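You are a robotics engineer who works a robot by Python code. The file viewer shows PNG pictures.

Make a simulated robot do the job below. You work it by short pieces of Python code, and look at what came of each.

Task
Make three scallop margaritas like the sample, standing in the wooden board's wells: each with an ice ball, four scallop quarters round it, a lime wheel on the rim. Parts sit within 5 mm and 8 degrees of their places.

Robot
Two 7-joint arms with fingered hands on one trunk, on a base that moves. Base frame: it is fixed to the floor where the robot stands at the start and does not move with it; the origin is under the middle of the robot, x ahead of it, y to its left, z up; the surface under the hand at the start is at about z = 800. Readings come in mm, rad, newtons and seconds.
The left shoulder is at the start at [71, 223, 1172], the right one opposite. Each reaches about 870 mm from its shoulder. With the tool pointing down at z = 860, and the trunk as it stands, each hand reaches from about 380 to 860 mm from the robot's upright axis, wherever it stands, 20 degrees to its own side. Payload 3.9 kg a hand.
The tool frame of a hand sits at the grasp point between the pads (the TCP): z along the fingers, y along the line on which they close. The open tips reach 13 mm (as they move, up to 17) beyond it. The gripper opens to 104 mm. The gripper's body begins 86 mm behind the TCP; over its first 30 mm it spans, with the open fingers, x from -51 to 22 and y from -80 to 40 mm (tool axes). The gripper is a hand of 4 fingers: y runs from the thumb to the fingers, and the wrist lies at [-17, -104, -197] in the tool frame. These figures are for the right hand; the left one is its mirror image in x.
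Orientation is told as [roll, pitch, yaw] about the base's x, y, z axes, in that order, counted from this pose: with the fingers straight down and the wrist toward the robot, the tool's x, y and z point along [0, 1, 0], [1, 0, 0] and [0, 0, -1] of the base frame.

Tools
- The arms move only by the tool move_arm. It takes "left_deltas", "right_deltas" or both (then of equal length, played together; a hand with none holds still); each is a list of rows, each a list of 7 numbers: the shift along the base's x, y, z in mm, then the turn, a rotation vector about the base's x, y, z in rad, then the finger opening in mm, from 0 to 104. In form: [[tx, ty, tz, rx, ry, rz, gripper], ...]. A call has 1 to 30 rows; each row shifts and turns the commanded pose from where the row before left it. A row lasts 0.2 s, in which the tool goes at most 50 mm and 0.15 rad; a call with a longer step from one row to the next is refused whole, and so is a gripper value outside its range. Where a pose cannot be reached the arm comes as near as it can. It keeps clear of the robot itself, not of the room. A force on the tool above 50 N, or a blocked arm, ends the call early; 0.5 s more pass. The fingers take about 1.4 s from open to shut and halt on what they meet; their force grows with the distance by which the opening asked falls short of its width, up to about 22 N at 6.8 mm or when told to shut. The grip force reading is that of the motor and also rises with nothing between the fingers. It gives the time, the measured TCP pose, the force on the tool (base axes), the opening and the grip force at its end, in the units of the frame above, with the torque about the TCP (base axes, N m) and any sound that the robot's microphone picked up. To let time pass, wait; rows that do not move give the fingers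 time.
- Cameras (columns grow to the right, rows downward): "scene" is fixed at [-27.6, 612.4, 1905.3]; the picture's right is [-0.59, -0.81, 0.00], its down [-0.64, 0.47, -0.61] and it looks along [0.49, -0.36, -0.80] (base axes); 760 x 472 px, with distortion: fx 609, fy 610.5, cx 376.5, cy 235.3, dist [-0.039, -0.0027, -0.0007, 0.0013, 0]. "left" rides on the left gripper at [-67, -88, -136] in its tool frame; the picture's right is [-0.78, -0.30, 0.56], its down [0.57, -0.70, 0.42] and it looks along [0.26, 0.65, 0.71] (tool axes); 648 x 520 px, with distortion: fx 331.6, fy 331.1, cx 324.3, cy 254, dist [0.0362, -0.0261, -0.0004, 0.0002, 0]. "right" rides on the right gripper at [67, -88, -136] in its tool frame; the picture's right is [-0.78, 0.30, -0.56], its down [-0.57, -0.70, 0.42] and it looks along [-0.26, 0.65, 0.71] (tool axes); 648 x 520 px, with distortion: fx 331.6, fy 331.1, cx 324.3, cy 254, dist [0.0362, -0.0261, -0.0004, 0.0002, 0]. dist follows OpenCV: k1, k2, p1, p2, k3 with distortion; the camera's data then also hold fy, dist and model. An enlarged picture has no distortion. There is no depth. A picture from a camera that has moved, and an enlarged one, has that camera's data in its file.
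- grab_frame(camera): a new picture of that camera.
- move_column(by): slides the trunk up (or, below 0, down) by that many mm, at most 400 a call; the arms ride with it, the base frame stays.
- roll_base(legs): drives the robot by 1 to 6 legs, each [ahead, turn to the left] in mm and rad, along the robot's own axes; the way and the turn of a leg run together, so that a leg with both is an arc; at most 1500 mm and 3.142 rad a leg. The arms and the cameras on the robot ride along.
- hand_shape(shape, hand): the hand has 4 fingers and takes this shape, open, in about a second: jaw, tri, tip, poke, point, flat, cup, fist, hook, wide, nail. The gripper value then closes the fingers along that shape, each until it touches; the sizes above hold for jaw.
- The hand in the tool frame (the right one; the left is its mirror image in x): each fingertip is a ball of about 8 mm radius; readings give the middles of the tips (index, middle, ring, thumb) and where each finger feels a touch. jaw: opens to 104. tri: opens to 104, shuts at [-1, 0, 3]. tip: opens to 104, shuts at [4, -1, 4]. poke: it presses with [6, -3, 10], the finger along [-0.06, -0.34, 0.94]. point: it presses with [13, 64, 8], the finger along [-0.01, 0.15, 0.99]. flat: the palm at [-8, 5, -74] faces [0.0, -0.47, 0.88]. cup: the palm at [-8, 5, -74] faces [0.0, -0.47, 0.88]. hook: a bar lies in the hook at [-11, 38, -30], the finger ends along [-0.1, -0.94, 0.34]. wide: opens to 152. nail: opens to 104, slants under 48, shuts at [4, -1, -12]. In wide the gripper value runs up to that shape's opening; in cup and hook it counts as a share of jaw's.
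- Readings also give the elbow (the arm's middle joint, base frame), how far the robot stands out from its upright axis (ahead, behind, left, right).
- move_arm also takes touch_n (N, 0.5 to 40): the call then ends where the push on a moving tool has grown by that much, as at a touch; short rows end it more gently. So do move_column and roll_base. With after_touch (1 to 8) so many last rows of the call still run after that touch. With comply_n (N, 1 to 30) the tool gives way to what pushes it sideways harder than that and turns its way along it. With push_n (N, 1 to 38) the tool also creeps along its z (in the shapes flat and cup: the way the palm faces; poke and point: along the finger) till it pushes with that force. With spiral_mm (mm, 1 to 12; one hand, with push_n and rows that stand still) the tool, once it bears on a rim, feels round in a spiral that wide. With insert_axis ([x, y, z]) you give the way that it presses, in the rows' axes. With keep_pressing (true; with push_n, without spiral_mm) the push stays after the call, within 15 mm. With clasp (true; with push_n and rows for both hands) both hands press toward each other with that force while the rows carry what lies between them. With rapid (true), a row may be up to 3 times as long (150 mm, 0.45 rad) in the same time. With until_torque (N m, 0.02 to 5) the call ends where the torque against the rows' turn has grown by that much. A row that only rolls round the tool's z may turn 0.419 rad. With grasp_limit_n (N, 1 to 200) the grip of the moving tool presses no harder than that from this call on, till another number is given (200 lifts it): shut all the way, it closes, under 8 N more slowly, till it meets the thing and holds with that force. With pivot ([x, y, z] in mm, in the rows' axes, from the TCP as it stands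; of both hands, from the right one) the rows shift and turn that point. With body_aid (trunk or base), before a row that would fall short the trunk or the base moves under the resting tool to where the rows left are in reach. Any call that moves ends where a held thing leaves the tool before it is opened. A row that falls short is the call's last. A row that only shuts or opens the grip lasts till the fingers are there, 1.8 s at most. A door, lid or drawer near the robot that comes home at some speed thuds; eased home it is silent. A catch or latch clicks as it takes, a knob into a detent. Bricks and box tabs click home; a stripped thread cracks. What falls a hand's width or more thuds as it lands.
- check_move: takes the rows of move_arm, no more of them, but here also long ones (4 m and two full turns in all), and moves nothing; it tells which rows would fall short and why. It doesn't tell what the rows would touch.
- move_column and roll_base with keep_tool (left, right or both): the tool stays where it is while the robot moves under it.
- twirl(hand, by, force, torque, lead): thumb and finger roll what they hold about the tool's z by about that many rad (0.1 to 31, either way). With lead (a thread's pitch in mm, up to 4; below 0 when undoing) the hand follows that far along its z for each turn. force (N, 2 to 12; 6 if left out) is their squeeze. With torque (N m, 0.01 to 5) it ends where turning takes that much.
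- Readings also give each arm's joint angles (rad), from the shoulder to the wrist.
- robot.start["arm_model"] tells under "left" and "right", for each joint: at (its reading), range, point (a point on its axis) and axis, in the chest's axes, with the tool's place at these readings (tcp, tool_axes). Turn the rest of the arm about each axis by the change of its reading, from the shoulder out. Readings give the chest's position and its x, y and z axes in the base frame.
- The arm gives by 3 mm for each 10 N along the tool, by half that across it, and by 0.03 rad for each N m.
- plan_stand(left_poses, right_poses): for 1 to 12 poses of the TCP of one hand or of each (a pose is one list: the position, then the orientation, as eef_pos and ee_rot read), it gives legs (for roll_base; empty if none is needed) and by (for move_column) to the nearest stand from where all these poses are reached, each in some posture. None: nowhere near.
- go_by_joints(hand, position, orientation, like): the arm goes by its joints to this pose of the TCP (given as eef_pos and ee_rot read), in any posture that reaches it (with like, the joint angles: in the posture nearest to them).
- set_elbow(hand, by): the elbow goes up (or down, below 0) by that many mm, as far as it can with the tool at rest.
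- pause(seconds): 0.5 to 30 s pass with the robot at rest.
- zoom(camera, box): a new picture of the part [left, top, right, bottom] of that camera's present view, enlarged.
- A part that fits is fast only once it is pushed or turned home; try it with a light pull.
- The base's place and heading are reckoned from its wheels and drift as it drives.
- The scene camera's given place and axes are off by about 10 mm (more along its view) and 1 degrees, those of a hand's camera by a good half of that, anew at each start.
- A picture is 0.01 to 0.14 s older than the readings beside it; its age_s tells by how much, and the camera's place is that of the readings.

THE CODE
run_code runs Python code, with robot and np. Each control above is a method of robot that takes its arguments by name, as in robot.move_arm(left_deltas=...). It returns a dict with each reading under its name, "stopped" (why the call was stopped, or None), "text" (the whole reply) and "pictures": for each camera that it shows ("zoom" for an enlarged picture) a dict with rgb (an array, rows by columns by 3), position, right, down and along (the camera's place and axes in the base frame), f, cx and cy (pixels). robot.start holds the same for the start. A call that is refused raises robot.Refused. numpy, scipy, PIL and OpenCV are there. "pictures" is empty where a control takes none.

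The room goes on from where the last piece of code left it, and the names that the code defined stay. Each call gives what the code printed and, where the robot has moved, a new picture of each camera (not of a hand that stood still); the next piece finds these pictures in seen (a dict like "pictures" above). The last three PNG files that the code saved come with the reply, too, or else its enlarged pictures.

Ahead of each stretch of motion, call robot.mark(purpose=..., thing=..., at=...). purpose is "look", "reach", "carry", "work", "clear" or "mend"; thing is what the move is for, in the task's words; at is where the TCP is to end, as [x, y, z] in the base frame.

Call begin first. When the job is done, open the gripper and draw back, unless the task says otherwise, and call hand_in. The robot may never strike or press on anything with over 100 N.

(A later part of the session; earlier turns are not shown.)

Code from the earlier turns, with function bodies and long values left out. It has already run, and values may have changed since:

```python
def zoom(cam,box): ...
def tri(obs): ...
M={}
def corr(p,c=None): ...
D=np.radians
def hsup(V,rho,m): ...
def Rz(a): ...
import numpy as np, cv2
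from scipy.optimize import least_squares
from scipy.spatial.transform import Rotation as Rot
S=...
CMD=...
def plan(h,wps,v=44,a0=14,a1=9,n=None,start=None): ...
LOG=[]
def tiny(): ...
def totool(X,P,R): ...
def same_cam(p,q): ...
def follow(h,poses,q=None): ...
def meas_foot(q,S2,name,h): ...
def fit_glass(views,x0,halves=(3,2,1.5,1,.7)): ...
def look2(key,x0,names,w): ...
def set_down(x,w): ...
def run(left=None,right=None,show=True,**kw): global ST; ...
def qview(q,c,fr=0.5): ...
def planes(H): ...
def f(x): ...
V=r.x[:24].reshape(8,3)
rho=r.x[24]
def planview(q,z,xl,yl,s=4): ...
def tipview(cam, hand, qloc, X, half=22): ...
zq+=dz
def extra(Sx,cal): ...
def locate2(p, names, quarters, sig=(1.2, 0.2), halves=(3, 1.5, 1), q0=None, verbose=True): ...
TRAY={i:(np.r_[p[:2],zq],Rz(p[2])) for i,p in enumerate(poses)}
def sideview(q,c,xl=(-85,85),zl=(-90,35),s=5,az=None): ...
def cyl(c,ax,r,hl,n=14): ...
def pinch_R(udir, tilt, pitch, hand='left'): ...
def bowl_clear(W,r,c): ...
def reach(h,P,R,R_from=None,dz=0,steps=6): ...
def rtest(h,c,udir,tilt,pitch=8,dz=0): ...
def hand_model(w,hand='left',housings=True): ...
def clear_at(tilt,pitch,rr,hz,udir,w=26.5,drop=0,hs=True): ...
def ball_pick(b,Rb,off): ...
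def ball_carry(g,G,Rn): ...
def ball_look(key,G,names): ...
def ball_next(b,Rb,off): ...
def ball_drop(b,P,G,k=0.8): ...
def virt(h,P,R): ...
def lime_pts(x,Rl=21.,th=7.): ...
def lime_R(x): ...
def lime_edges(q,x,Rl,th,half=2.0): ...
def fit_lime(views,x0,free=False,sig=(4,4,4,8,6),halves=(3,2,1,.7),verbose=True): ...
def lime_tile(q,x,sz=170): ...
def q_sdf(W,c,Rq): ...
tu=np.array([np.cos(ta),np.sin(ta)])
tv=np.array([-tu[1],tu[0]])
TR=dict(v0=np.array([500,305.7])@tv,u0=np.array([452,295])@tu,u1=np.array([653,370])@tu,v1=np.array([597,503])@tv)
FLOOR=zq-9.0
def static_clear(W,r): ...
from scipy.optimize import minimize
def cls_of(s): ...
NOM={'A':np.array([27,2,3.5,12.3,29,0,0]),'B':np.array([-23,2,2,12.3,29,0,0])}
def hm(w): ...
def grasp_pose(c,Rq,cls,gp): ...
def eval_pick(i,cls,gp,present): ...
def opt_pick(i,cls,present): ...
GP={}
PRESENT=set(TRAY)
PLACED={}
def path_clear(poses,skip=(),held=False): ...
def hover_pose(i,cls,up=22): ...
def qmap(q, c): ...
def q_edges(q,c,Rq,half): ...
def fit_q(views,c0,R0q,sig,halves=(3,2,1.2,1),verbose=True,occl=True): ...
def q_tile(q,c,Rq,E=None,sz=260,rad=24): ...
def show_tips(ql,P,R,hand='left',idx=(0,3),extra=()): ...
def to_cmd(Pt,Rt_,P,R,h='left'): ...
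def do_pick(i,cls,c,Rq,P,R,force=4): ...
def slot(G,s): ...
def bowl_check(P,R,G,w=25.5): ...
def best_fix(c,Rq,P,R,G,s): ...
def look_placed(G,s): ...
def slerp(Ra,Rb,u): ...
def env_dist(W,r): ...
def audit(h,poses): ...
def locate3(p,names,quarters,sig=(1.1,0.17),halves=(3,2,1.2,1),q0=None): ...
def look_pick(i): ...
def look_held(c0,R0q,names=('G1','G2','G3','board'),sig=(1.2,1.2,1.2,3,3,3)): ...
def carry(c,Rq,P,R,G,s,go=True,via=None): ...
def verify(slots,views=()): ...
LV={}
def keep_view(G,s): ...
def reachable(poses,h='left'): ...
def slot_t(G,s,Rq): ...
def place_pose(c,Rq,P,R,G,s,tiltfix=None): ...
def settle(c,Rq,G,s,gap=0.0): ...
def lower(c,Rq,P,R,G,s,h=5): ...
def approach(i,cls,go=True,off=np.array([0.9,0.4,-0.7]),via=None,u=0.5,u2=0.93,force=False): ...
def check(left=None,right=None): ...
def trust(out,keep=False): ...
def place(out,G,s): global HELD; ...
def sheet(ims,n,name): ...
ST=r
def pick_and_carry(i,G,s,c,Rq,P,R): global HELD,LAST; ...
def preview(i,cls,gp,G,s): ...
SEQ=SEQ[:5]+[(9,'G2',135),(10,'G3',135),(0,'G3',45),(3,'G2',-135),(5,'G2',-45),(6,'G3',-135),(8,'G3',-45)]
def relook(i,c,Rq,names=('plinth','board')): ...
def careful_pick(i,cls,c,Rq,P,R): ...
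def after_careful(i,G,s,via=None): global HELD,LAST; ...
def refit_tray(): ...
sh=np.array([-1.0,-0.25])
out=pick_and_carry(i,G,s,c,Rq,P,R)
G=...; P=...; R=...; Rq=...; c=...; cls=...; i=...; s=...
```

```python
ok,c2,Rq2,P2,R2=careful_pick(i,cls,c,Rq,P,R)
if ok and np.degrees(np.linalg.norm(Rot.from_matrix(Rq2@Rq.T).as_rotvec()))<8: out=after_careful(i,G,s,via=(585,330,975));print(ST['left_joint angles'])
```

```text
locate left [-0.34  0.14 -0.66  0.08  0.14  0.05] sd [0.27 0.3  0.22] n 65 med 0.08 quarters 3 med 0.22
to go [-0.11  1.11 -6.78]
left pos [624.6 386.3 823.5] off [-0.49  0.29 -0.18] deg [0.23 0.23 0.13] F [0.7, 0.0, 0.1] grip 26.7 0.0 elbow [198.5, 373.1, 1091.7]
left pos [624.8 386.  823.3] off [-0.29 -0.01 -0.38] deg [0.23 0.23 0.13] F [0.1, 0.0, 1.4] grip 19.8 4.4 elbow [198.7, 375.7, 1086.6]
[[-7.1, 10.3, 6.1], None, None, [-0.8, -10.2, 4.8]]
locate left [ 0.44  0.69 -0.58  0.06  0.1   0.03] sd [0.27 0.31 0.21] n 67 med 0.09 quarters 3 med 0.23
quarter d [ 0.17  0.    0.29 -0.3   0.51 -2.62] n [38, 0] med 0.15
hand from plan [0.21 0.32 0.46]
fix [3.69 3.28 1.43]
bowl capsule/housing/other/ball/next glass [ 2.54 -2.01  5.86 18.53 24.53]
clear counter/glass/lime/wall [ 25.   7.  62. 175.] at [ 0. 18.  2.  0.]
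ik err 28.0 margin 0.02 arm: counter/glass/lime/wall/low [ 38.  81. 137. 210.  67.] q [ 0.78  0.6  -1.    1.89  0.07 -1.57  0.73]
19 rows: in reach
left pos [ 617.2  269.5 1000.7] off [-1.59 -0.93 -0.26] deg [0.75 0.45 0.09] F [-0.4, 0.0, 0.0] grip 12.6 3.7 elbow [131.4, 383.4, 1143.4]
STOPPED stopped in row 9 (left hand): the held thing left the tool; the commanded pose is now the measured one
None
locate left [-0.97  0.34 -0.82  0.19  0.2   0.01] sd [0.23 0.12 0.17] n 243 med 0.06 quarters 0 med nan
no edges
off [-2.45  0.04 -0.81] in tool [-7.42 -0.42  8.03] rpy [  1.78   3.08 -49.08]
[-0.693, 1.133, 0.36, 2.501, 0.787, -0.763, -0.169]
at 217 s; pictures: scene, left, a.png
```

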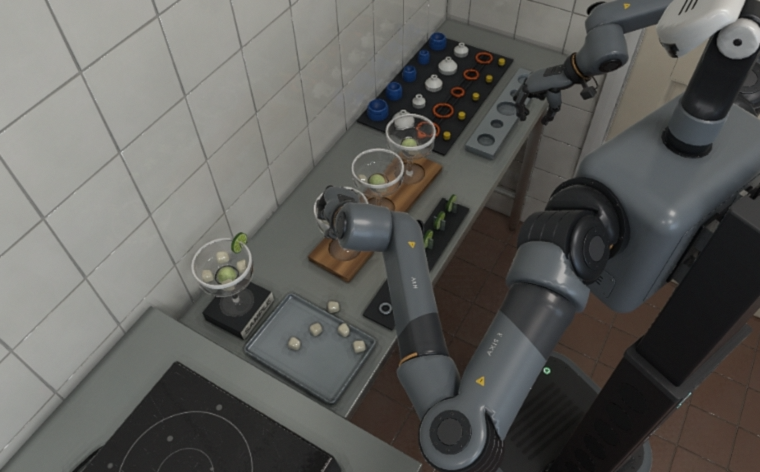

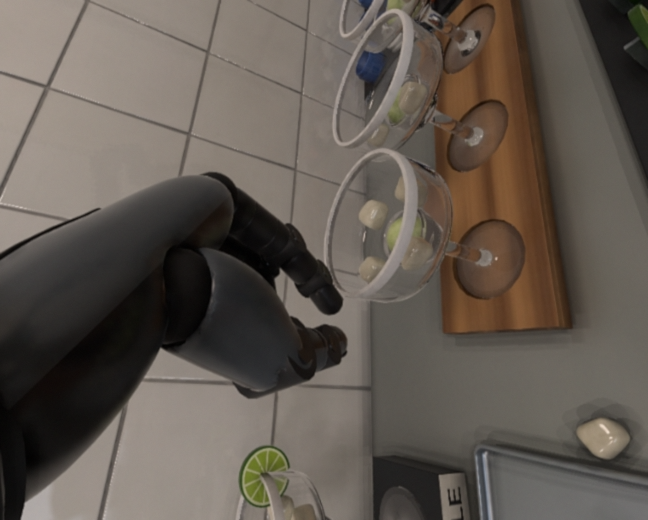

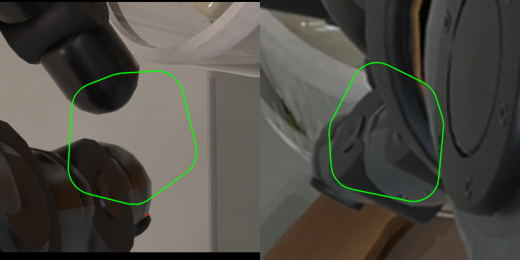

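```python
print([l for l in LOG[-1][1].split('\n') if 'sound' in l or 'heard' in l or 'thud' in l])
TABLE=S['g1'][2]-145.;print('table',TABLE)
ql=out[4];base=same_cam(dict(f=331.6,cx=324.3,cy=254),ql);sc=same_cam(dict(f=609,cx=376.5,cy=235.3),corr(M['s']))
X,e=tri([(base,(603,438)),(sc,(333.5,306.5))]);print(X,e)
zl=tipview('left','left',ql,X);zs=tipview('scene','left',corr(M['s']),X)
H=[qview(q,X) for q in(zl,zs)];m,d=planes(H)
res=[]
for R0_ in Rot.create_group('O'):
    for ya in(0,30,60):
        Ri=Rz(D(ya))@R0_.as_matrix()
        r=least_squares(lambda x:hsup(V,rho,m@(Rot.from_rotvec(x[3:]).as_matrix()@Ri))+m@x[:3]-d,np.r_[X,0,0,0],loss='soft_l1',f_scale=.3);res.append((r.cost,r.x[:3],Rot.from_rotvec(r.x[3:]).as_matrix()@Ri))
res.sort(key=lambda t:t[0]);shown=[]
for co,c_,R_ in res:
    if all(np.linalg.norm(R_-s_[2])>0.2 for s_ in shown):
        shown.append((co,c_,R_));print('%.2f'%co,c_,'up in body',R_[2],'yaw of long axis %.0f'%np.degrees(np.arctan2(R_[1,0],R_[0,0])),'bottom %.1f'%(c_[2]-hsup(V,rho,-R_[2:3])[0]))
    if len(shown)>4: break
sheet([q_tile(q,shown[0][1],shown[0][2],None,380,22) for q in(zl,zs)],2,'a.png')
```

```text
['heard: thud']
table 799.6021563688105
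[570.71 310.24 812.16] [0.8, 0.8]
0.88 [572.67 310.15 809.24] up in body [-0.05  0.06  1.  ] yaw of long axis -125 bottom 799.1
2.40 [573.28 309.62 808.55] up in body [ 0.11 -0.07 -0.99] yaw of long axis -121 bottom 797.7
4.73 [572.76 310.6  810.36] up in body [-0.32  0.94  0.11] yaw of long axis 54 bottom 800.3
6.03 [573.8  310.22 808.99] up in body [ 0.54  0.49 -0.68] yaw of long axis -27 bottom 796.6
6.36 [573.12 310.96 810.43] up in body [-0.24 -0.97  0.05] yaw of long axis 59 bottom 800.5
at 217 s; pictures: a.png
```

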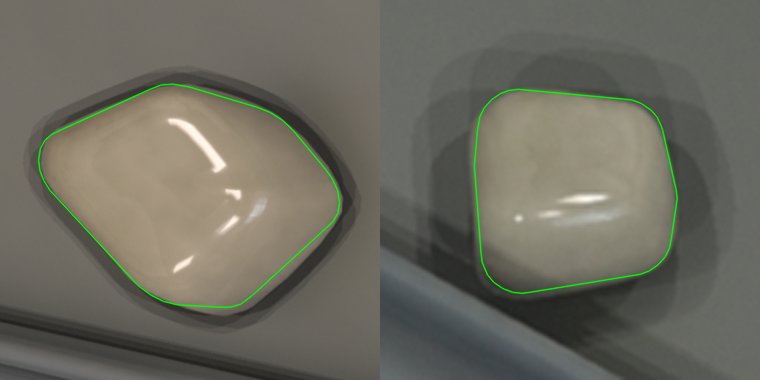

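```python
for up,Rf in(('upright',np.eye(3)),('inverted',Rot.from_euler('x',np.pi).as_matrix())):
    r=least_squares(lambda x:np.r_[hsup(V,rho,m@(Rz(x[3])@Rf))+m@x[:3]-d,(x[2]-TABLE-9)/1.0],np.r_[572.7,310.1,808.6,D(-125)],loss='soft_l1',f_scale=.3);print(up,r.cost,r.x[:3],np.degrees(r.x[3]))
    if up=='upright': TRAY[0]=(np.r_[r.x[:2],TABLE+9.1],Rz(r.x[3]))
PRESENT.add(0)
def eval_pick(i,cls,gp,present):
    c,Rq=TRAY[i];P,R=grasp_pose(c,Rq,cls,gp);H=hm(gp[4]);W=H[:,:3]@R.T+P
    rim,big,fl=static_clear(W,H[:,3]);low=W[:,2]-H[:,3]<FLOOR+30;fl+=zq-c[2]
    oth=min([20]+[(q_sdf(W[low],*TRAY[j])-H[low,3]).min() for j in present if j!=i and np.linalg.norm(TRAY[j][0]-c)<90])
    return rim-1.2,big,fl,oth,(q_sdf(W[low],c,Rq)-H[low,3]).min()
def narrow_h(cls,gp): return gp[3]+(-1 if cls=='A' else 1)*19*np.sin(D(gp[1]))
NOM['A'][3]=NOM['B'][3]=11.8;NOM['B'][1]=1
def opt_pick(i,cls,present):
    sc=np.array([5,4,6,1.3,3,1.5,1.3]);nom=NOM[cls]
    def cost(u):
        gp=nom+u*sc;rim,big,fl,oth,own=eval_pick(i,cls,gp,present);h=lambda x:max(0,x)**2
        return 0.5*(u**2).sum()+2*h(1.0-rim)+0.3*h(10-big)+3*h(2.3-fl)+1.2*h(2-oth)+1.5*h(2.5-own)+3*h(narrow_h(cls,gp)-12.2)
    best=None
    for u0 in(np.zeros(7),np.array([0,0,2,1,-.5,0,0.]),np.array([0,0,-2,1,-.5,0,0.])):
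        r=minimize(cost,u0,method='Powell',options=dict(maxfev=600,xtol=.05,ftol=.01))
        if best is None or r.fun<best.fun: best=r
        if best.fun<0.5: break
    return nom+best.x*sc
for j,cl,G_,s_ in((0,'A','G2',-45),(3,'B','G2',-135),(5,'A','G3',45),(6,'B','G3',-135),(8,'A','G3',-45)):
    GP[j]=opt_pick(j,cl,PRESENT-({6} if j==8 else set()));preview(j,cl,GP[j],G_,s_);print('   narrow end height',narrow_h(cl,GP[j]))
PLACED[('G2',-45)]=slot('G2',-45);preview(3,'B',GP[3],'G2',-135);del PLACED[('G2',-45)]
```

```text
upright 1.2447607432238519 [572.86 310.18 808.94] -125.35747326156556
inverted 3.0217146087862505 [573.28 309.74 808.57] -120.28701673876299
fix [4.35 1.66 0.69]
0 A [24.26  4.51 -4.53 13.12 27.25  0.59  0.93] pick [ 0.76 30.03  3.64 20.    2.46] bowl [ 1.89 -1.   11.11 16.98 21.31]
   narrow end height 11.628127516879221
fix [ 2.16 -0.58 -0.42]
3 B [-23.    1.    2.   11.8  29.    0.    0. ] pick [10.3  14.6   3.41 20.    3.5 ] bowl [ 2.19 -1.    8.68 14.71 24.92]
   narrow end height 12.131595722308388
fix [ 0.25 -0.05 -0.04]
5 A [27.   2.   3.5 11.8 29.   0.   0. ] pick [ 7.04 14.04  3.24  7.49  3.13] bowl [ 1.89 -1.    5.21 18.24 25.15]
   narrow end height 11.136909562652482
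fix [ 6.43 -3.55 -1.52]
6 B [-22.43  -1.33   9.96  12.61  28.11   0.07  -1.07] pick [ 0.79 74.44  4.24  1.86  2.66] bowl [ 2.05 -1.   11.65 14.26 41.09]
   narrow end height 12.169128534344896
fix [ 3.26 -1.24 -0.7 ]
8 A [21.31  1.52  8.85 13.   26.14 -0.2   1.25] pick [-0.09 11.44  4.54 19.11  1.61] bowl [ 2.38 -1.   20.   18.34 43.8 ]
   narrow end height 12.499616931906408
fix [ 2.1  -0.59 -0.37]
3 B [-23.    1.    2.   11.8  29.    0.    0. ] pick [10.3  14.6   3.41 20.    3.5 ] bowl [ 2.19 -1.    1.91 14.74 24.93]
at 217 s; pictures: none, as the robot has not moved
```

```python
i,G,s=SEQ[7];cls='A';Ph,Rh=hover_pose(i,cls);Ph=Ph-np.array([0,1.2,0]);R0c=CMD['left'][1];w=GP[i][4]
pl=plan('left',[((575,305,950),slerp(R0c,Rh,.6),w,40),(Ph+[0,0,40],Rh,w,25),(Ph,Rh,w)],v=42,a0=10,a1=8)
cl=path_clear(pl);full=pl+[(Ph-[0,0,24],Rh,w)];audit('left',full)
if check(full) and cl>5:
    robot.mark(purpose='mend',thing='the fallen scallop quarter',at=[float(v) for v in Ph-[0,0,22]]);run(pl)
    c,Rq,P,R,ql=look_pick(i)
    zl=tipview('left','left',ql,c);m,d=planes([qview(zl,c)]+H)
    for up,Rf in(('upright',np.eye(3)),('inverted',Rot.from_euler('x',np.pi).as_matrix())):
        r=least_squares(lambda x:np.r_[hsup(V,rho,m@(Rz(x[3])@Rf))+m@x[:3]-d,(x[2]-TABLE-9)/1.0],np.r_[572.7,310.1,808.6,D(-125)],loss='soft_l1',f_scale=.3);print(up,r.cost,r.x[:3],np.degrees(r.x[3]))
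```

```text
clear counter/glass/lime/wall [ 59.  31.  82. 186.] at [15.  2. 15. 13.]
ik err 0.9 margin 0.02 arm: counter/glass/lime/wall/low [ 86.  23.  78. 173.  73.] q [-0.17  1.1  -0.01  1.68  1.88 -1.45 -2.25]
17 rows: in reach
left pos [577.7 305.7 840. ] off [ 1.66 -0.33  0.44] deg [ 0.84 -0.07  0.23] F [-0.8, 0.6, -0.2] grip 27.0 0.0 elbow [236.8, 395.1, 1130.7]
locate left [ 0.8   1.08 -0.44  0.17 -0.08 -0.13] sd [0.18 0.29 0.32] n 42 med 0.08 quarters 4 med 0.24
quarter d [-0.02  0.5   0.03  0.05  0.07  0.42] n [47, 0] med 0.19
off [1.1  0.82 0.05] fused [ 0.24 -0.17  0.36]
upright 4.938538538313067 [572.94 310.19 808.81] -125.01579473712567
inverted 10.178331730201887 [573.48 309.78 808.32] -120.09711286045508
at 220 s; pictures: scene, left, a.png
```

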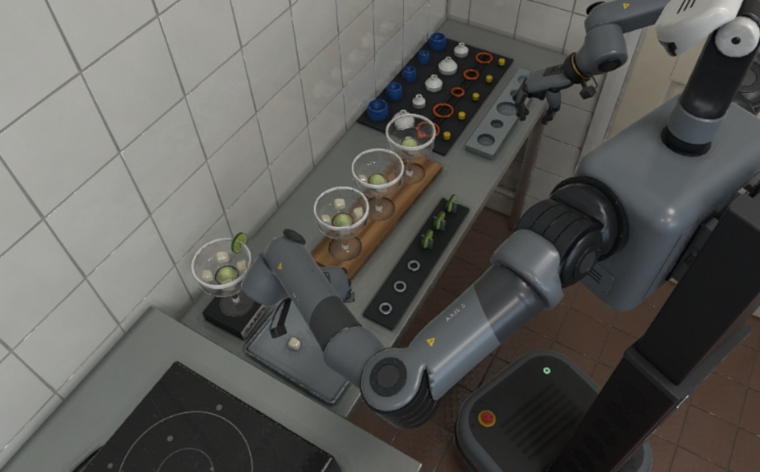

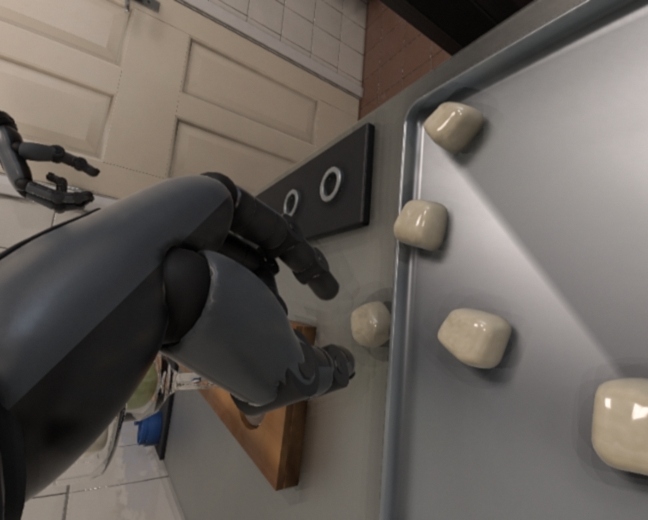

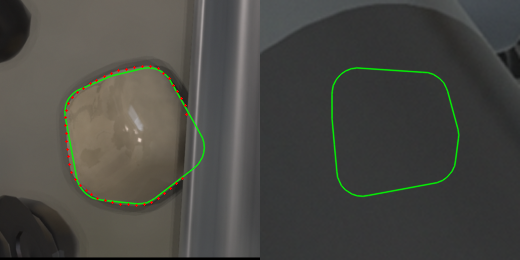

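```python
def carry(c,Rq,P,R,G,s,go=True,via=None,v=40):
    tf=best_fix(c,Rq,P,R,G,s)
    Pt,Rt_=place_pose(c,Rq,P,R,G,s,tf);print('bowl capsule/housing/other/ball/next glass',bowl_check(Pt,Rt_,G))
    P0,R0c=CMD['left'][0].copy(),CMD['left'][1].copy();g=Pt+[0,0,49]-np.array([0.3,0.3,-0.5]);Rg=Rt_
    cands=[]
    for vv in ([np.r_[np.array([590,320.])*0.6+P0[:2]*0.4,965],np.array([600,310,975.]),np.array([625,315,985.])] if via is None else [np.array(via,float)]):
        for u in(.25,.45,.65):
            dv=(vv-g)*[1,1,0];L=np.linalg.norm(dv);wp=[(P0+[0,0,max(8,862-P0[2])],None,10,22),(vv,slerp(R0c,Rg,u),10,60)]
            if G!='G1': wp.append((g+dv*(1-110/L)+[0,0,38],slerp(R0c,Rg,u+(1-u)*.4),10,50))
            pl=plan('left',wp+[(g+dv/L*35+[0,0,32],Rg,10,25),(g,Rg,10)],v=v,a0=7,a1=7);F=follow('left',pl)
            cands.append((min(min(f[2] for f in F),.25)-0.004*len(pl)-0.01*max(f[1] for f in F),pl))
    for sc_,pl in sorted(cands,key=lambda t:-t[0]):
        cl=path_clear(pl,held=True)
        if cl<1.5: continue
        ca=audit('left',pl)
        if ca>15 and check(pl):
            if not go: return
            robot.mark(purpose='carry',thing='scallop quarter',at=[float(v) for v in Pt]);r=run(pl);print(r.get('left_touch'));return not r['stopped']
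ok,c2,Rq2,P2,R2=careful_pick(i,cls,c,Rq,P,R);print('in tool',totool(c2,P2,R2))
```

```text
locate left [ 0.63  0.57 -0.34  0.15 -0.06 -0.08] sd [0.18 0.31 0.32] n 45 med 0.08 quarters 4 med 0.26
to go [-0.45  1.31 -7.89]
left pos [575.8 306.9 817.8] off [ 1.31 -1.35  0.15] deg [ 0.93 -0.57  0.25] F [0.0, -0.8, 0.2] grip 26.9 0.0 elbow [237.8, 388.4, 1116.4]
left pos [575.8 307.4 817.3] off [ 1.31 -0.85 -0.35] deg [ 0.65 -0.24  0.07] F [0.2, 1.0, 0.5] grip 23.3 3.6 elbow [235.2, 390.5, 1117.7]
[[-7.0, 9.5, 4.8], None, None, [-0.8, -10.9, 5.2]]
locate left [ 1.15  0.59 -0.25  0.12 -0.03 -0.03] sd [0.2  0.26 0.29] n 44 med 0.09 quarters 5 med 0.19
quarter d [-0.27 -0.11  0.19  3.    3.46 -1.08] n [32, 0] med 0.24
hand from plan [-0.23  0.94 -0.46]
in tool [-6.8  -0.44  5.92]
at 224 s; pictures: scene, left, a.png
```

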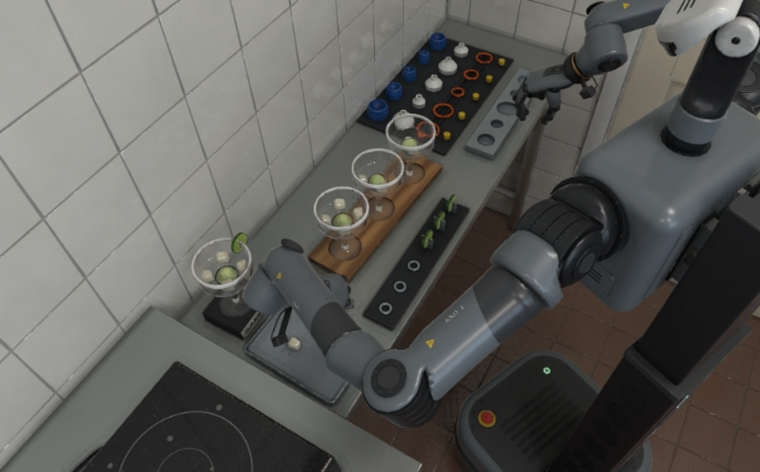

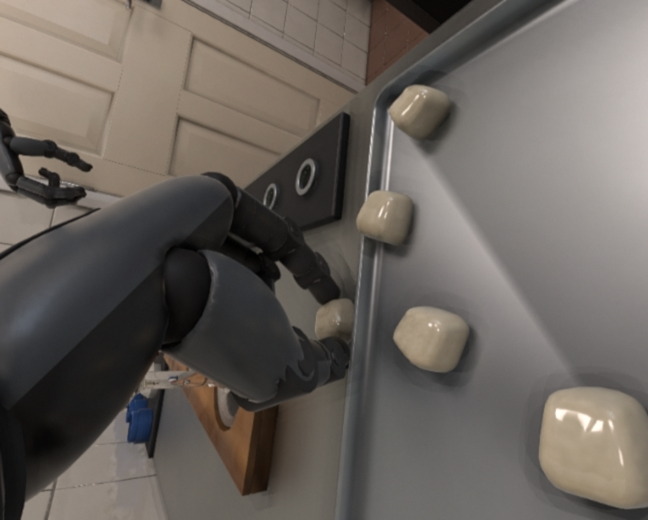

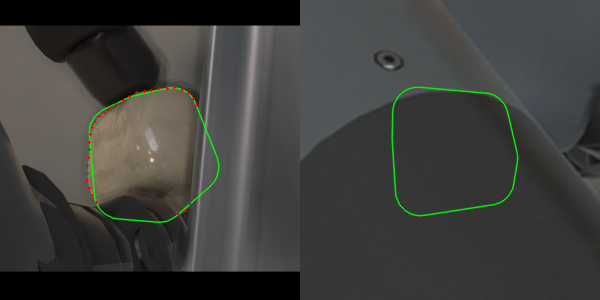

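```python
def test_lift(i,c2,Rq2,P2,R2,up=20):
    robot.mark(purpose='carry',thing='scallop quarter',at=[float(v) for v in slot(G,s)[0]])
    before=totool(c2,P2,R2);PRESENT.discard(i)
    r=run(plan('left',[(CMD['left'][0]+[0,0,up],None,10)],v=10,a0=5,a1=6));print(r.get('left_touch'))
    ql,P3,R3=relook(i,c2,Rq2);c0=P3+R3@before;zl=tipview('left','left',ql,c0);zs=tipview('scene','left',corr(M['s']),c0)
    c3,Rq3,E=fit_q([zl,zs],c0,R3@R2.T@Rq2,[1.2,1.2,1.2,4,4,4]);print('moved in the pinch',totool(c3,P3,R3)-before);sheet([q_tile(zl,c3,Rq3,E[0],260,28)],1,'a.png')
    return c3,Rq3,P3,R3
Rb=Rq;c3,Rq3,P3,R3=test_lift(i,c2,Rb,P2,R2)
```

```text
left pos [574.9 307.2 837. ] off [ 0.41 -1.05 -0.65] deg [ 0.65 -0.24  0.24] F [-0.3, -0.5, 0.0] grip 17.2 3.9 elbow [233.4, 395.0, 1124.9]
[[-7.3, 9.7, 5.5], None, None, [-0.1, -10.3, 4.8]]
locate left [ 0.83  1.01 -0.46  0.11 -0.06 -0.05] sd [0.21 0.33 0.35] n 41 med 0.06 quarters 3 med 0.22
quarter d [ 0.6   0.13  0.23  5.41  1.79 -5.57] n [44, 0] med 0.14
moved in the pinch [ 0.52 -0.39 -0.03]
at 225 s; pictures: scene, left, a.png
```

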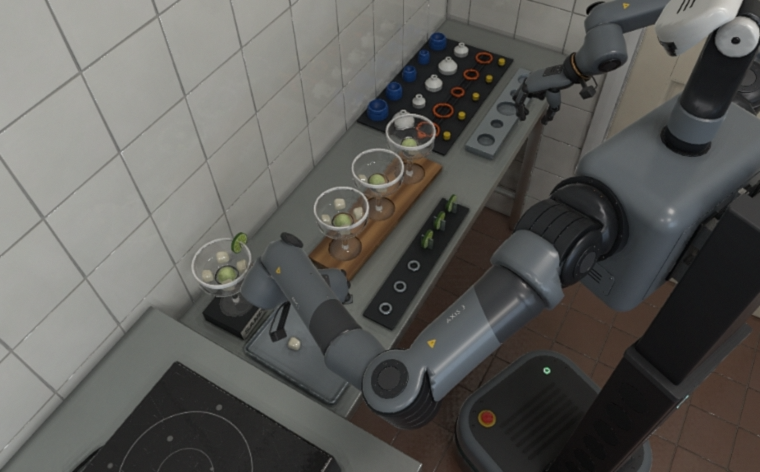

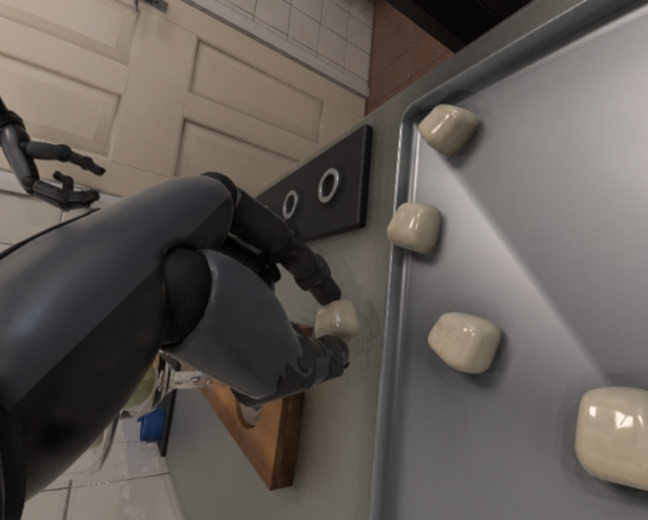

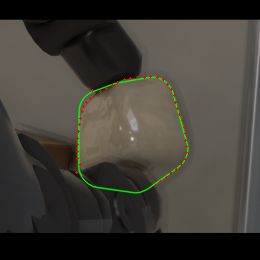

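```python
Rb=Rot.from_rotvec(Rot.from_matrix(Rq3@Rq.T).as_rotvec()*0.45).as_matrix()@Rq
HELD=(totool(c3,P3,R3),R3.T@Rb);LAST=(c3,Rb,P3,R3,G,s)
if carry(*LAST): out=look_held(*HELD);print(ST['left_joint angles'])
```

```text
fix [1.27 1.36 0.53]
bowl capsule/housing/other/ball/next glass [ 2.03 -1.    7.81 16.94 24.14]
clear counter/glass/lime/wall [ 56.   4.  83. 174.] at [ 0. 21.  0. 21.]
ik err 0.0 margin 0.13 arm: counter/glass/lime/wall/low [101.  26.  89. 174.  99.] q [ 0.86  0.65 -1.03  1.88  0.25 -1.56  0.74]
22 rows: in reach
left pos [783.2 -18.6 982. ] off [-0.25 -1.77 -1.26] deg [0.21 0.75 0.26] F [0.4, 0.7, 0.3] grip 18.4 3.8 elbow [467.1, 215.1, 1056.9]
[[-6.7, 9.8, 5.6], None, None, [-0.6, -10.3, 3.5]]
locate left [-0.5  -1.2  -0.91  0.04  0.2   0.07] sd [0.09 0.11 0.13] n 129 med 0.06 quarters 0 med nan
quarter d [ 0.22  0.33 -1.18 -1.27  2.55 -1.11] n [41, 0] med 0.12
off [-0.64 -2.16 -1.43] in tool [-6.49 -0.76  7.12] rpy [ -1.27   3.76 -28.53]
[0.75, 0.51, -0.89, 1.834, 0.133, -1.607, 0.588]
at 231 s; pictures: scene, left, a.png
```

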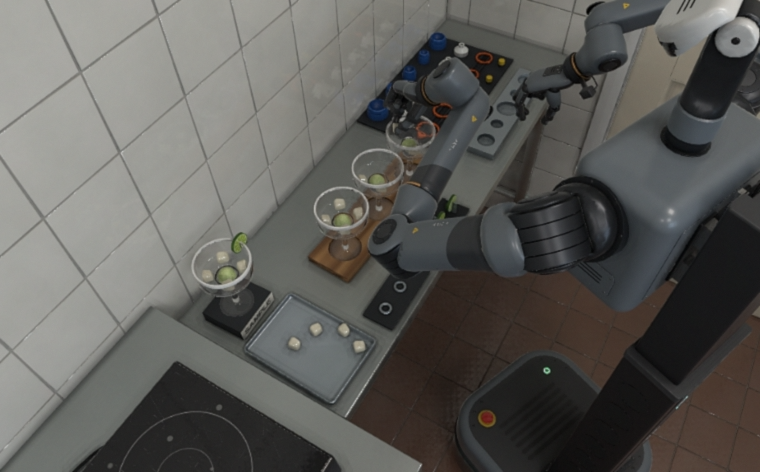

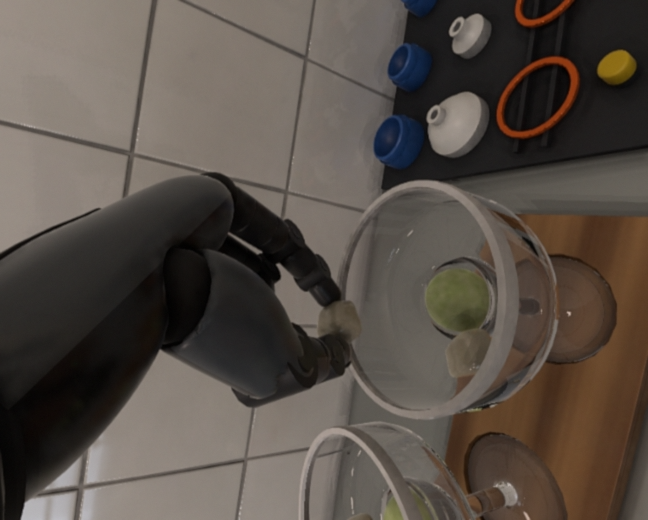

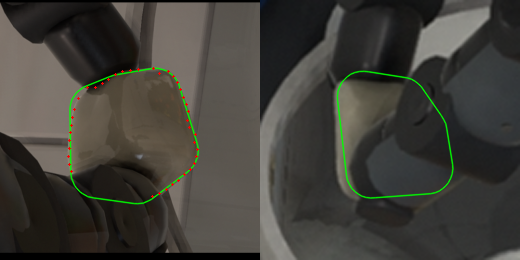

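```python
if place(out,G,s):
    i,G,s=SEQ[8];cls=cls_of(s);print(GP[i])
    if approach(i,cls,off=np.array([0.8,0,-0.7])): c,Rq,P,R,ql=look_pick(i);print(ST['left_joint angles'])
```

```text
fix [1.52 0.99 0.34]
bowl [ 2.92 -1.    7.91 17.49 24.18]
left pos [786.1 -15.8 940.4] off [ 1.68 -1.38 -0.64] deg [-0.1   0.72  0.29] F [0.8, -0.1, -0.5] grip 19.1 4.2 elbow [454.4, 221.2, 1045.0]
locate left [-0.28 -0.36 -0.59 -0.03  0.11  0.12] sd [0.13 0.14 0.12] n 108 med 0.05 quarters 0 med nan
quarter d [-0.01 -0.03  0.1  -2.19  2.54  0.72] n [42, 19] med 0.23
off [ 0.8  -1.22 -0.42] in tool [-6.7  -1.08  6.48] rpy [ -1.73   2.   -26.87]
to go [-1.45 -0.81 -5.78]
left pos [784.5 -15.2 936.1] off [ 1.09 -0.22  0.84] deg [-0.1   0.54  0.35] F [0.8, 0.4, 0.8] grip 19.0 4.1 elbow [449.7, 222.9, 1038.4]
locate left [-0.77 -0.8  -1.13 -0.02  0.14  0.1 ] sd [0.1  0.11 0.12] n 133 med 0.06 quarters 0 med nan
G3 45 quarter d [ 0.29  0.74  0.15 -0.13 -0.15 -1.72] n [0, 54] med 0.25
[-23.    1.    2.   11.8  29.    0.    0. ]
clear counter/glass/lime/wall [ 14.  28.  88. 180.] at [18.   7.5 12.   0. ]
ik err 0.0 margin 0.02 arm: counter/glass/lime/wall/low [ 44. 118. 210. 291.  85.] q [-0.52  0.49  0.44  1.96  0.79 -0.97  0.44]
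22 rows: in reach
left pos [545.7 426.6 837.8] off [ 1.02 -0.12 -0.98] deg [-0.5   0.41 -0.5 ] F [0.0, 0.1, 0.2] grip 29.2 0.0 elbow [117.9, 261.7, 1003.9]
locate left [ 0.86 -1.03 -0.45 -0.13  0.03 -0.16] sd [0.17 0.13 0.31] n 39 med 0.08 quarters 3 med 0.16
quarter d [ 0.09  0.06  0.01  0.02  0.   -0.23] n [39, 0] med 0.24
off [ 1.15 -1.16 -1.2 ] fused [ 0.33 -0.25 -0.8 ]
[-0.51, 0.485, 0.487, 2.011, 0.806, -1.056, 0.442]
at 240 s; pictures: scene, left, b.png, a.png
```

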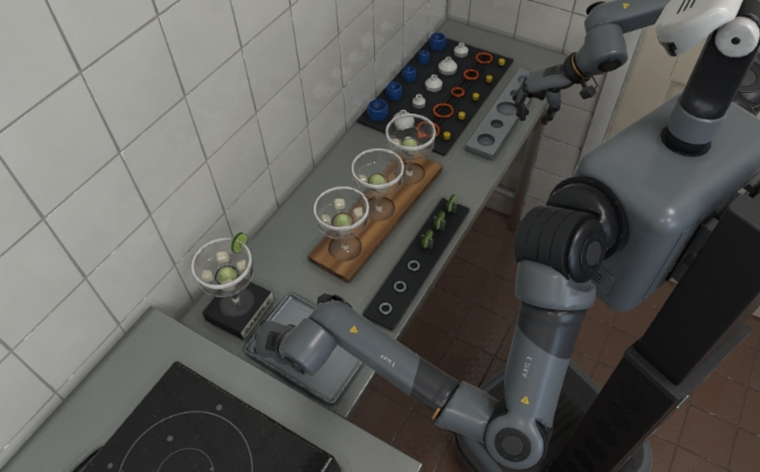

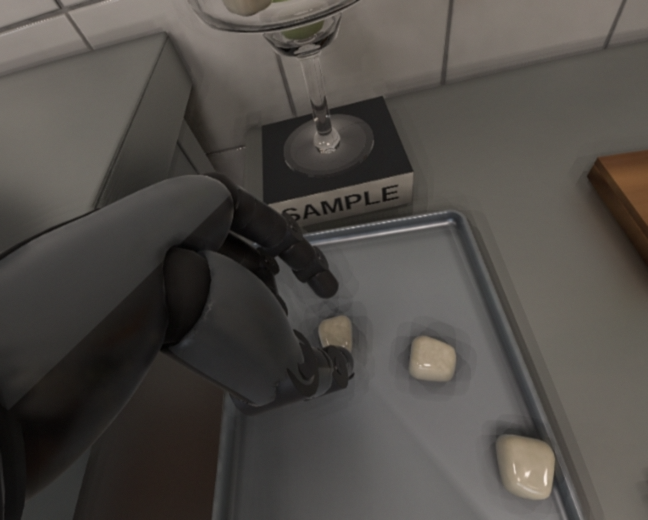

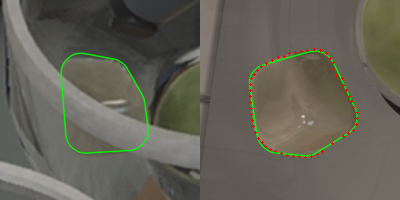

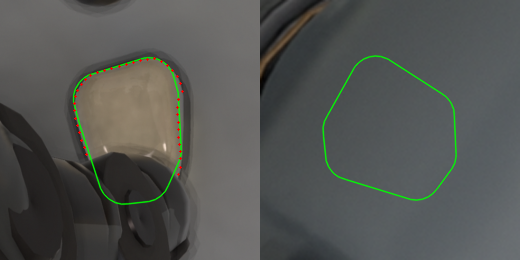

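```python
ok,c2,Rq2,P2,R2=careful_pick(i,cls,c,Rq,P,R);print('in tool',totool(c2,P2,R2))
if ok and np.degrees(np.linalg.norm(Rot.from_matrix(Rq2@Rq.T).as_rotvec()))<8: out=after_careful(i,G,s);print(ST['left_joint angles'])
```

```text
locate left [ 1.06 -0.26 -1.02 -0.06  0.1  -0.05] sd [0.17 0.13 0.29] n 36 med 0.05 quarters 3 med 0.16
to go [ 0.91 -0.5  -8.08]
left pos [544.7 426.9 817. ] off [-0.65 -0.56 -0.21] deg [-0.5   0.49 -0.48] F [-0.1, 0.3, -0.4] grip 29.2 0.0 elbow [121.5, 258.5, 1000.4]
left pos [544.7 427.1 817.2] off [-0.65 -0.36 -0.01] deg [-0.43  0.4  -0.48] F [0.0, 0.6, 0.5] grip 23.0 4.4 elbow [121.5, 258.5, 1000.4]
[[-7.4, 10.4, 5.6], None, None, [-2.3, -10.2, 5.7]]
locate left [ 1.17 -1.44 -0.23 -0.02 -0.02 -0.15] sd [0.18 0.14 0.28] n 36 med 0.05 quarters 3 med 0.24
quarter d [ 0.81  0.4   0.13  4.33  1.55 -0.3 ] n [38, 0] med 0.11
hand from plan [ 0.17 -1.15  0.73]
in tool [-2.33  0.87  5.63]
fix [ 3.46 -1.86 -0.88]
bowl capsule/housing/other/ball/next glass [ 2.11 -1.    8.1  14.31 24.95]
clear counter/glass/lime/wall [ 14.   5.  55. 160.] at [ 0. 18.  7.  9.]
ik err 0.0 margin 0.33 arm: counter/glass/lime/wall/low [ 52. 146. 180. 185.  80.] q [ 0.34  0.85 -0.31  2.07  1.12 -1.28  0.62]
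19 rows: in reach
left pos [712.6  51.6 977.7] off [ 0.79 -0.48 -1.64] deg [-0.18  0.88 -0.16] F [0.3, 0.5, 0.0] grip 21.4 4.3 elbow [362.1, 306.8, 1036.5]
[[-8.1, 11.2, 4.6], None, None, [-1.3, -10.2, 5.1]]
locate left [ 0.65 -0.35  0.08  0.06  0.34 -0.16] sd [0.07 0.08 0.12] n 187 med 0.11 quarters 0 med nan
quarter d [ 0.14 -0.15 -0.18 -1.64  0.69 -1.63] n [41, 0] med 0.21
off [ 1.32 -0.85 -0.55] in tool [-2.36  1.07  5.81] rpy [  5.77  -2.35 148.97]
[0.337, 0.756, -0.267, 2.051, 1.082, -1.363, 0.581]
at 248 s; pictures: scene, left, a.png
```

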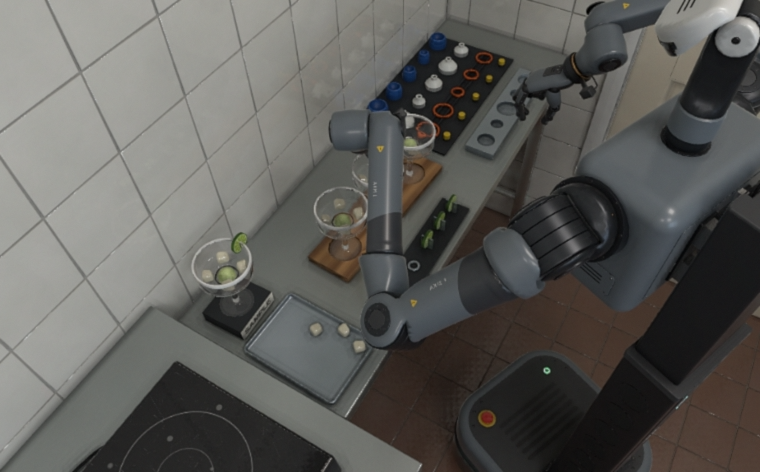

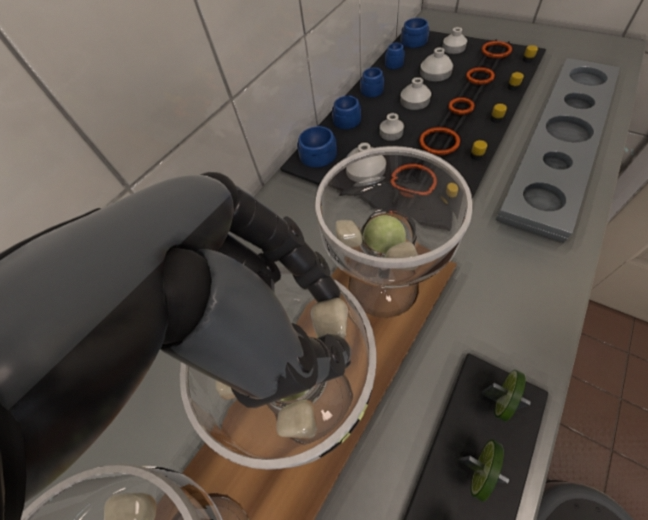

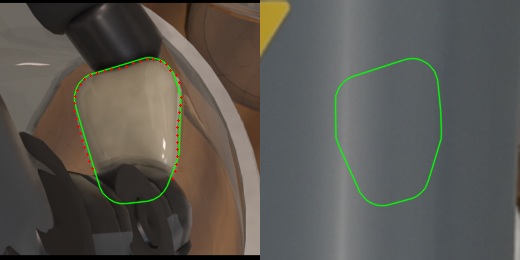

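```python
SEQ=SEQ[:9]+[(6,'G3',-135),(5,'G2',-45),(8,'G3',-45)]
if place(out,G,s):
    i,G,s=SEQ[9];cls=cls_of(s);print(GP[i])
    if approach(i,cls,off=np.array([0.8,-0.5,-0.7]),via=(590,285,985),u=0.4,u2=0.85): c,Rq,P,R,ql=look_pick(i);print(ST['left_joint angles'])
```

```text
fix [ 3.64 -2.11 -0.91]
bowl [ 2.15 -1.    8.12 14.42 25.11]
left pos [712.3  51.5 933.4] off [ 1.56 -1.85 -2.05] deg [-0.04  0.5  -0.37] F [0.2, 0.2, 0.0] grip 21.4 3.8 elbow [346.6, 305.0, 1022.5]
locate left [-0.03  0.38 -0.55 -0.04  0.24 -0.17] sd [0.08 0.09 0.15] n 166 med 0.08 quarters 0 med nan
quarter d [ 0.52  0.17 -1.36 -0.97  1.48  0.53] n [42, 0] med 0.39
off [ 1.1  -0.57 -1.51] in tool [-1.56  1.59  6.71] rpy [  5.07  -2.64 151.44]
to go [ 0.12 -0.38 -3.55]
left pos [710.8  52.  932.1] off [-0.03 -1.09  0.21] deg [-0.04  0.5  -0.37] F [0.0, 0.4, -0.3] grip 21.4 4.0 elbow [344.1, 303.9, 1023.0]
locate left [ 0.24 -0.61 -0.7   0.06  0.33 -0.14] sd [0.08 0.08 0.13] n 187 med 0.10 quarters 0 med nan
G2 -135 quarter d [-1.04 -0.11 -0.02 -0.1   0.09 -0.12] n [0, 35] med 0.14
[-22.43  -1.33   9.96  12.61  28.11   0.07  -1.07]
clear counter/glass/lime/wall [ 85.  21.  99. 167.] at [13.   5.5  6.5  0. ]
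ik err 0.0 margin 0.18 arm: counter/glass/lime/wall/low [ 60. 148. 193. 187.  79.] q [-0.7   0.4   0.34  2.2   0.82 -0.93  0.26]
17 rows: in reach
left pos [511.9 330.6 839.7] off [ 1.18 -1.27  0.06] deg [-0.53  0.76 -0.58] F [-0.7, -0.3, -0.5] grip 28.5 0.1 elbow [66.2, 234.5, 1019.0]
locate left [ 1.07 -0.47 -1.23 -0.19  0.13 -0.21] sd [0.4  0.27 0.59] n 48 med 0.04 quarters 2 med 0.17
quarter d [-0.03 -0.29  0.04  0.07 -0.01 -0.09] n [33, 0] med 0.10
off [ 1.39 -1.04 -0.77] fused [ 0.32 -0.74  0.36]
[-0.702, 0.419, 0.384, 2.253, 0.85, -1.005, 0.291]
at 256 s; pictures: scene, left, b.png, a.png
```

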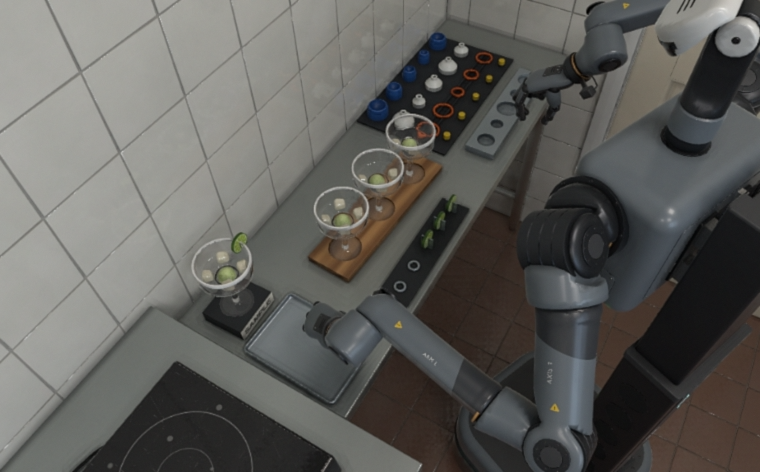

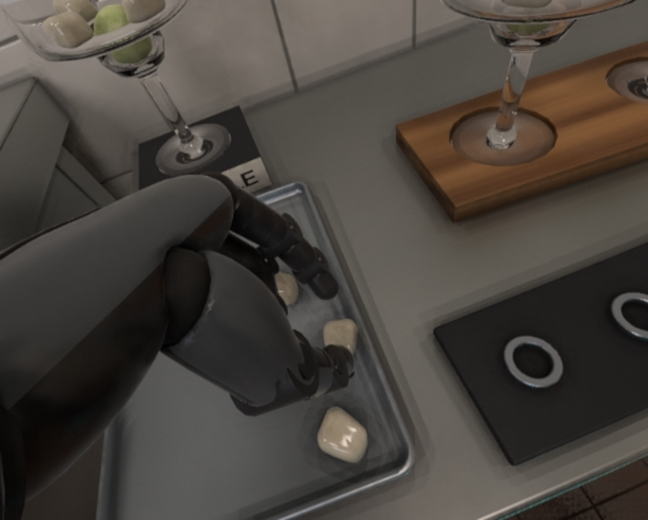

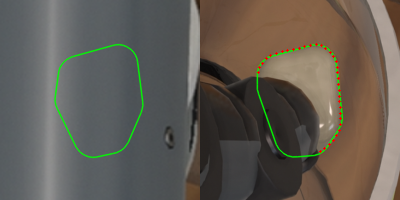

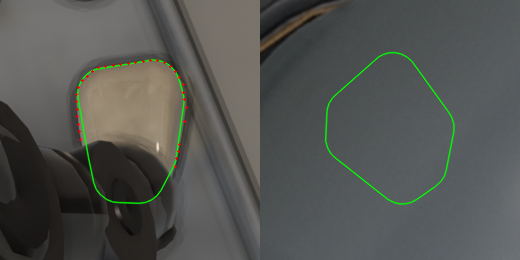

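```python
TRAY[i]=(c,Rq);GP[i]=np.array([-22.5,-2.5,6.5,12.7,27,0.5,-1.0]);print(np.array(eval_pick(i,cls,GP[i],PRESENT)),narrow_h(cls,GP[i]))
ok,c2,Rq2,P2,R2=careful_pick(i,cls,c,Rq,P,R);print('in tool',totool(c2,P2,R2))
if ok: c3,Rq3,P3,R3=test_lift(i,c2,Rq,P2,R2)
```

```text
[-0.08 69.95  3.9   1.06  2.29] 11.871231640058616
locate left [ 0.26 -0.76 -1.19 -0.04  0.13 -0.11] sd [0.51 0.3  0.54] n 52 med 0.03 quarters 1 med 0.15
to go [ 0.45  0.56 -6.97]
left pos [510.6 331.8 818.7] off [ 0.21 -0.87 -0.15] deg [-0.38  0.45 -0.26] F [0.1, 0.3, 1.0] grip 27.6 0.0 elbow [65.4, 233.1, 1022.3]
left pos [510.5 331.8 819. ] off [ 0.11 -0.87  0.15] deg [-0.38  0.45 -0.26] F [-0.6, 0.0, 0.4] grip 19.3 3.4 elbow [65.4, 233.1, 1022.3]
[[-6.0, 9.5, 5.7], None, None, [-2.0, -11.8, 4.9]]
locate left [ 0.34 -1.11 -0.74 -0.02  0.06 -0.08] sd [0.61 0.32 0.52] n 53 med 0.04 quarters 1 med 0.19
quarter d [-0.7  -0.25  0.11  4.55 -0.34  1.27] n [36, 0] med 0.06
hand from plan [-0.4  -0.34  1.42]
in tool [-3.29 -0.85  7.88]
left pos [510.8 331.1 837.8] off [ 0.41 -1.57 -1.05] deg [-0.38  0.45 -0.26] F [-0.7, 0.4, 0.8] grip 16.7 4.0 elbow [62.0, 236.6, 1027.8]
[[-6.3, 8.7, 6.0], None, None, [-2.3, -12.4, 6.1]]
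locate left [ 0.97 -0.85 -0.62 -0.09  0.06 -0.12] sd [0.51 0.44 0.62] n 50 med 0.05 quarters 1 med 0.08
quarter d [-0.8  -0.69  0.73 -0.7  -0.91 -0.62] n [40, 0] med 0.10
moved in the pinch [-0.61 -1.   -0.52]
at 262 s; pictures: scene, left, a.png
```

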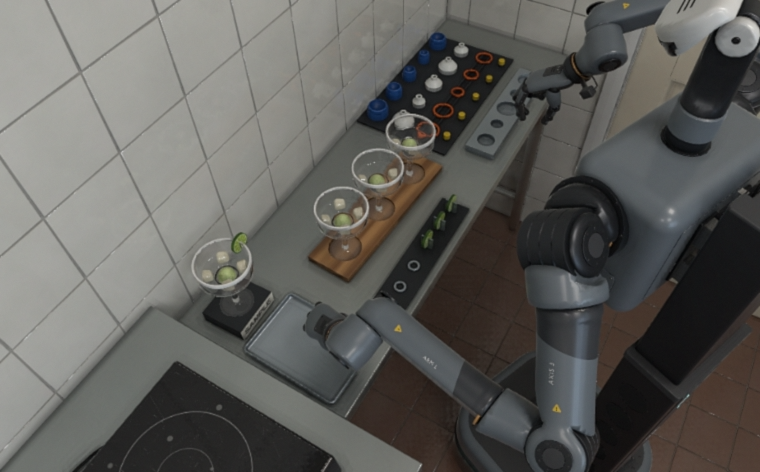

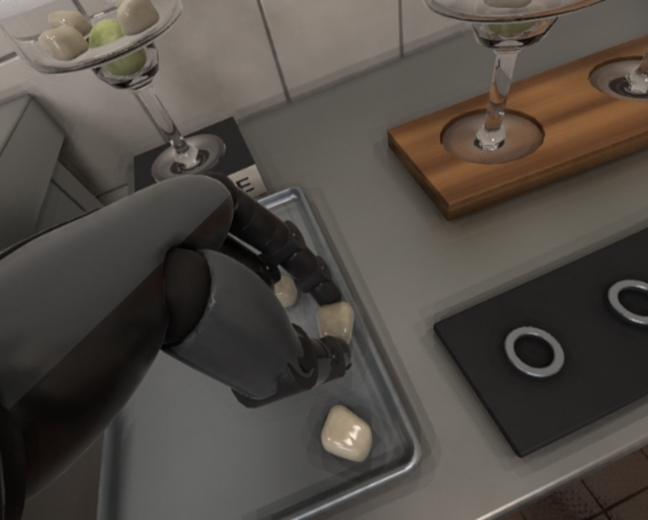

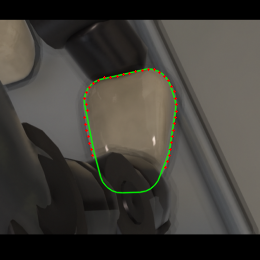

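```python
def creep(sec=2):
    global ST
    box=[285,280,393,367];a=zoom('left',box)['rgb'];r=robot.pause(seconds=sec);ST=r;b=zoom('left',box)['rgb']
    ga,gb=[cv2.GaussianBlur(x.mean(2).astype(np.float32),(0,0),1.5) for x in(a,b)]
    fl=cv2.calcOpticalFlowFarneback(ga,gb,None,0.5,3,41,5,7,1.5,0);m=np.zeros(ga.shape,bool);m[150:330,220:400]=True
    g=np.hypot(*np.gradient(ga));k=m&(g>np.percentile(g[m],90));print('creep mm',np.median(fl[k],0)/11,np.percentile(np.linalg.norm(fl[k],axis=1),90)/11,r.get('left_touch'),r['left_grip_width']);tiny()
creep()
```

```text
creep mm [0. 0.] 0.005246944 [[-6.3, 9.2, 4.7], None, None, [-2.1, -11.4, 6.4]] 16.7
at 264 s; pictures: scene, t.png
```

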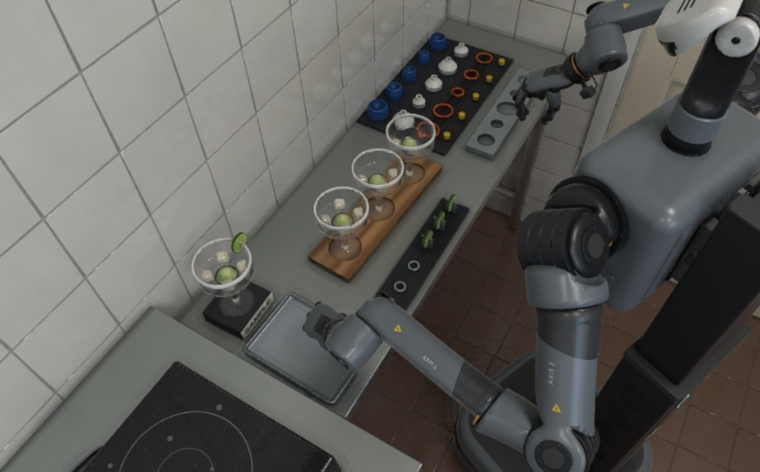

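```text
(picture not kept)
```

```python
Rb=Rot.from_rotvec(Rot.from_matrix(Rq3@Rq.T).as_rotvec()*0.3).as_matrix()@Rq
HELD=(totool(c3,P3,R3),R3.T@Rb);LAST=(c3,Rb,P3,R3,G,s)
if carry(*LAST,v=36): out=look_held(*HELD);print(ST['left_joint angles'])
```

```text
fix [ 4.27 -2.31 -1.07]
bowl capsule/housing/other/ball/next glass [ 2.27 -1.    6.33 15.69 42.49]
clear counter/glass/lime/wall [ 83.   5.  67. 162.] at [ 0.  21.   6.5  8. ]
ik err 0.0 margin 0.21 arm: counter/glass/lime/wall/low [ 76. 121. 183. 208. 103.] q [ 0.61  0.64 -0.64  1.93  0.79 -1.22  0.95]
22 rows: in reach
left pos [759.2 -75.  978.1] off [ 0.17 -1.69 -1.99] deg [ 0.07  0.53 -0.26] F [-0.1, -0.5, 0.7] grip 16.7 4.1 elbow [430.0, 246.1, 1038.2]
[[-6.4, 9.2, 5.0], None, None, [-1.7, -12.0, 5.8]]
locate left [-0.36 -0.26 -0.52  0.09  0.12  0.01] sd [0.14 0.11 0.25] n 84 med 0.11 quarters 0 med nan
quarter d [-0.04  0.21  0.18  0.8   0.24 -1.24] n [40, 0] med 0.13
off [-0.69 -1.13 -1.45] in tool [-3.81 -1.94  7.12] rpy [  3.85  -3.3  149.41]
[0.583, 0.571, -0.59, 1.913, 0.761, -1.276, 0.904]
at 268 s; pictures: scene, left, a.png
```

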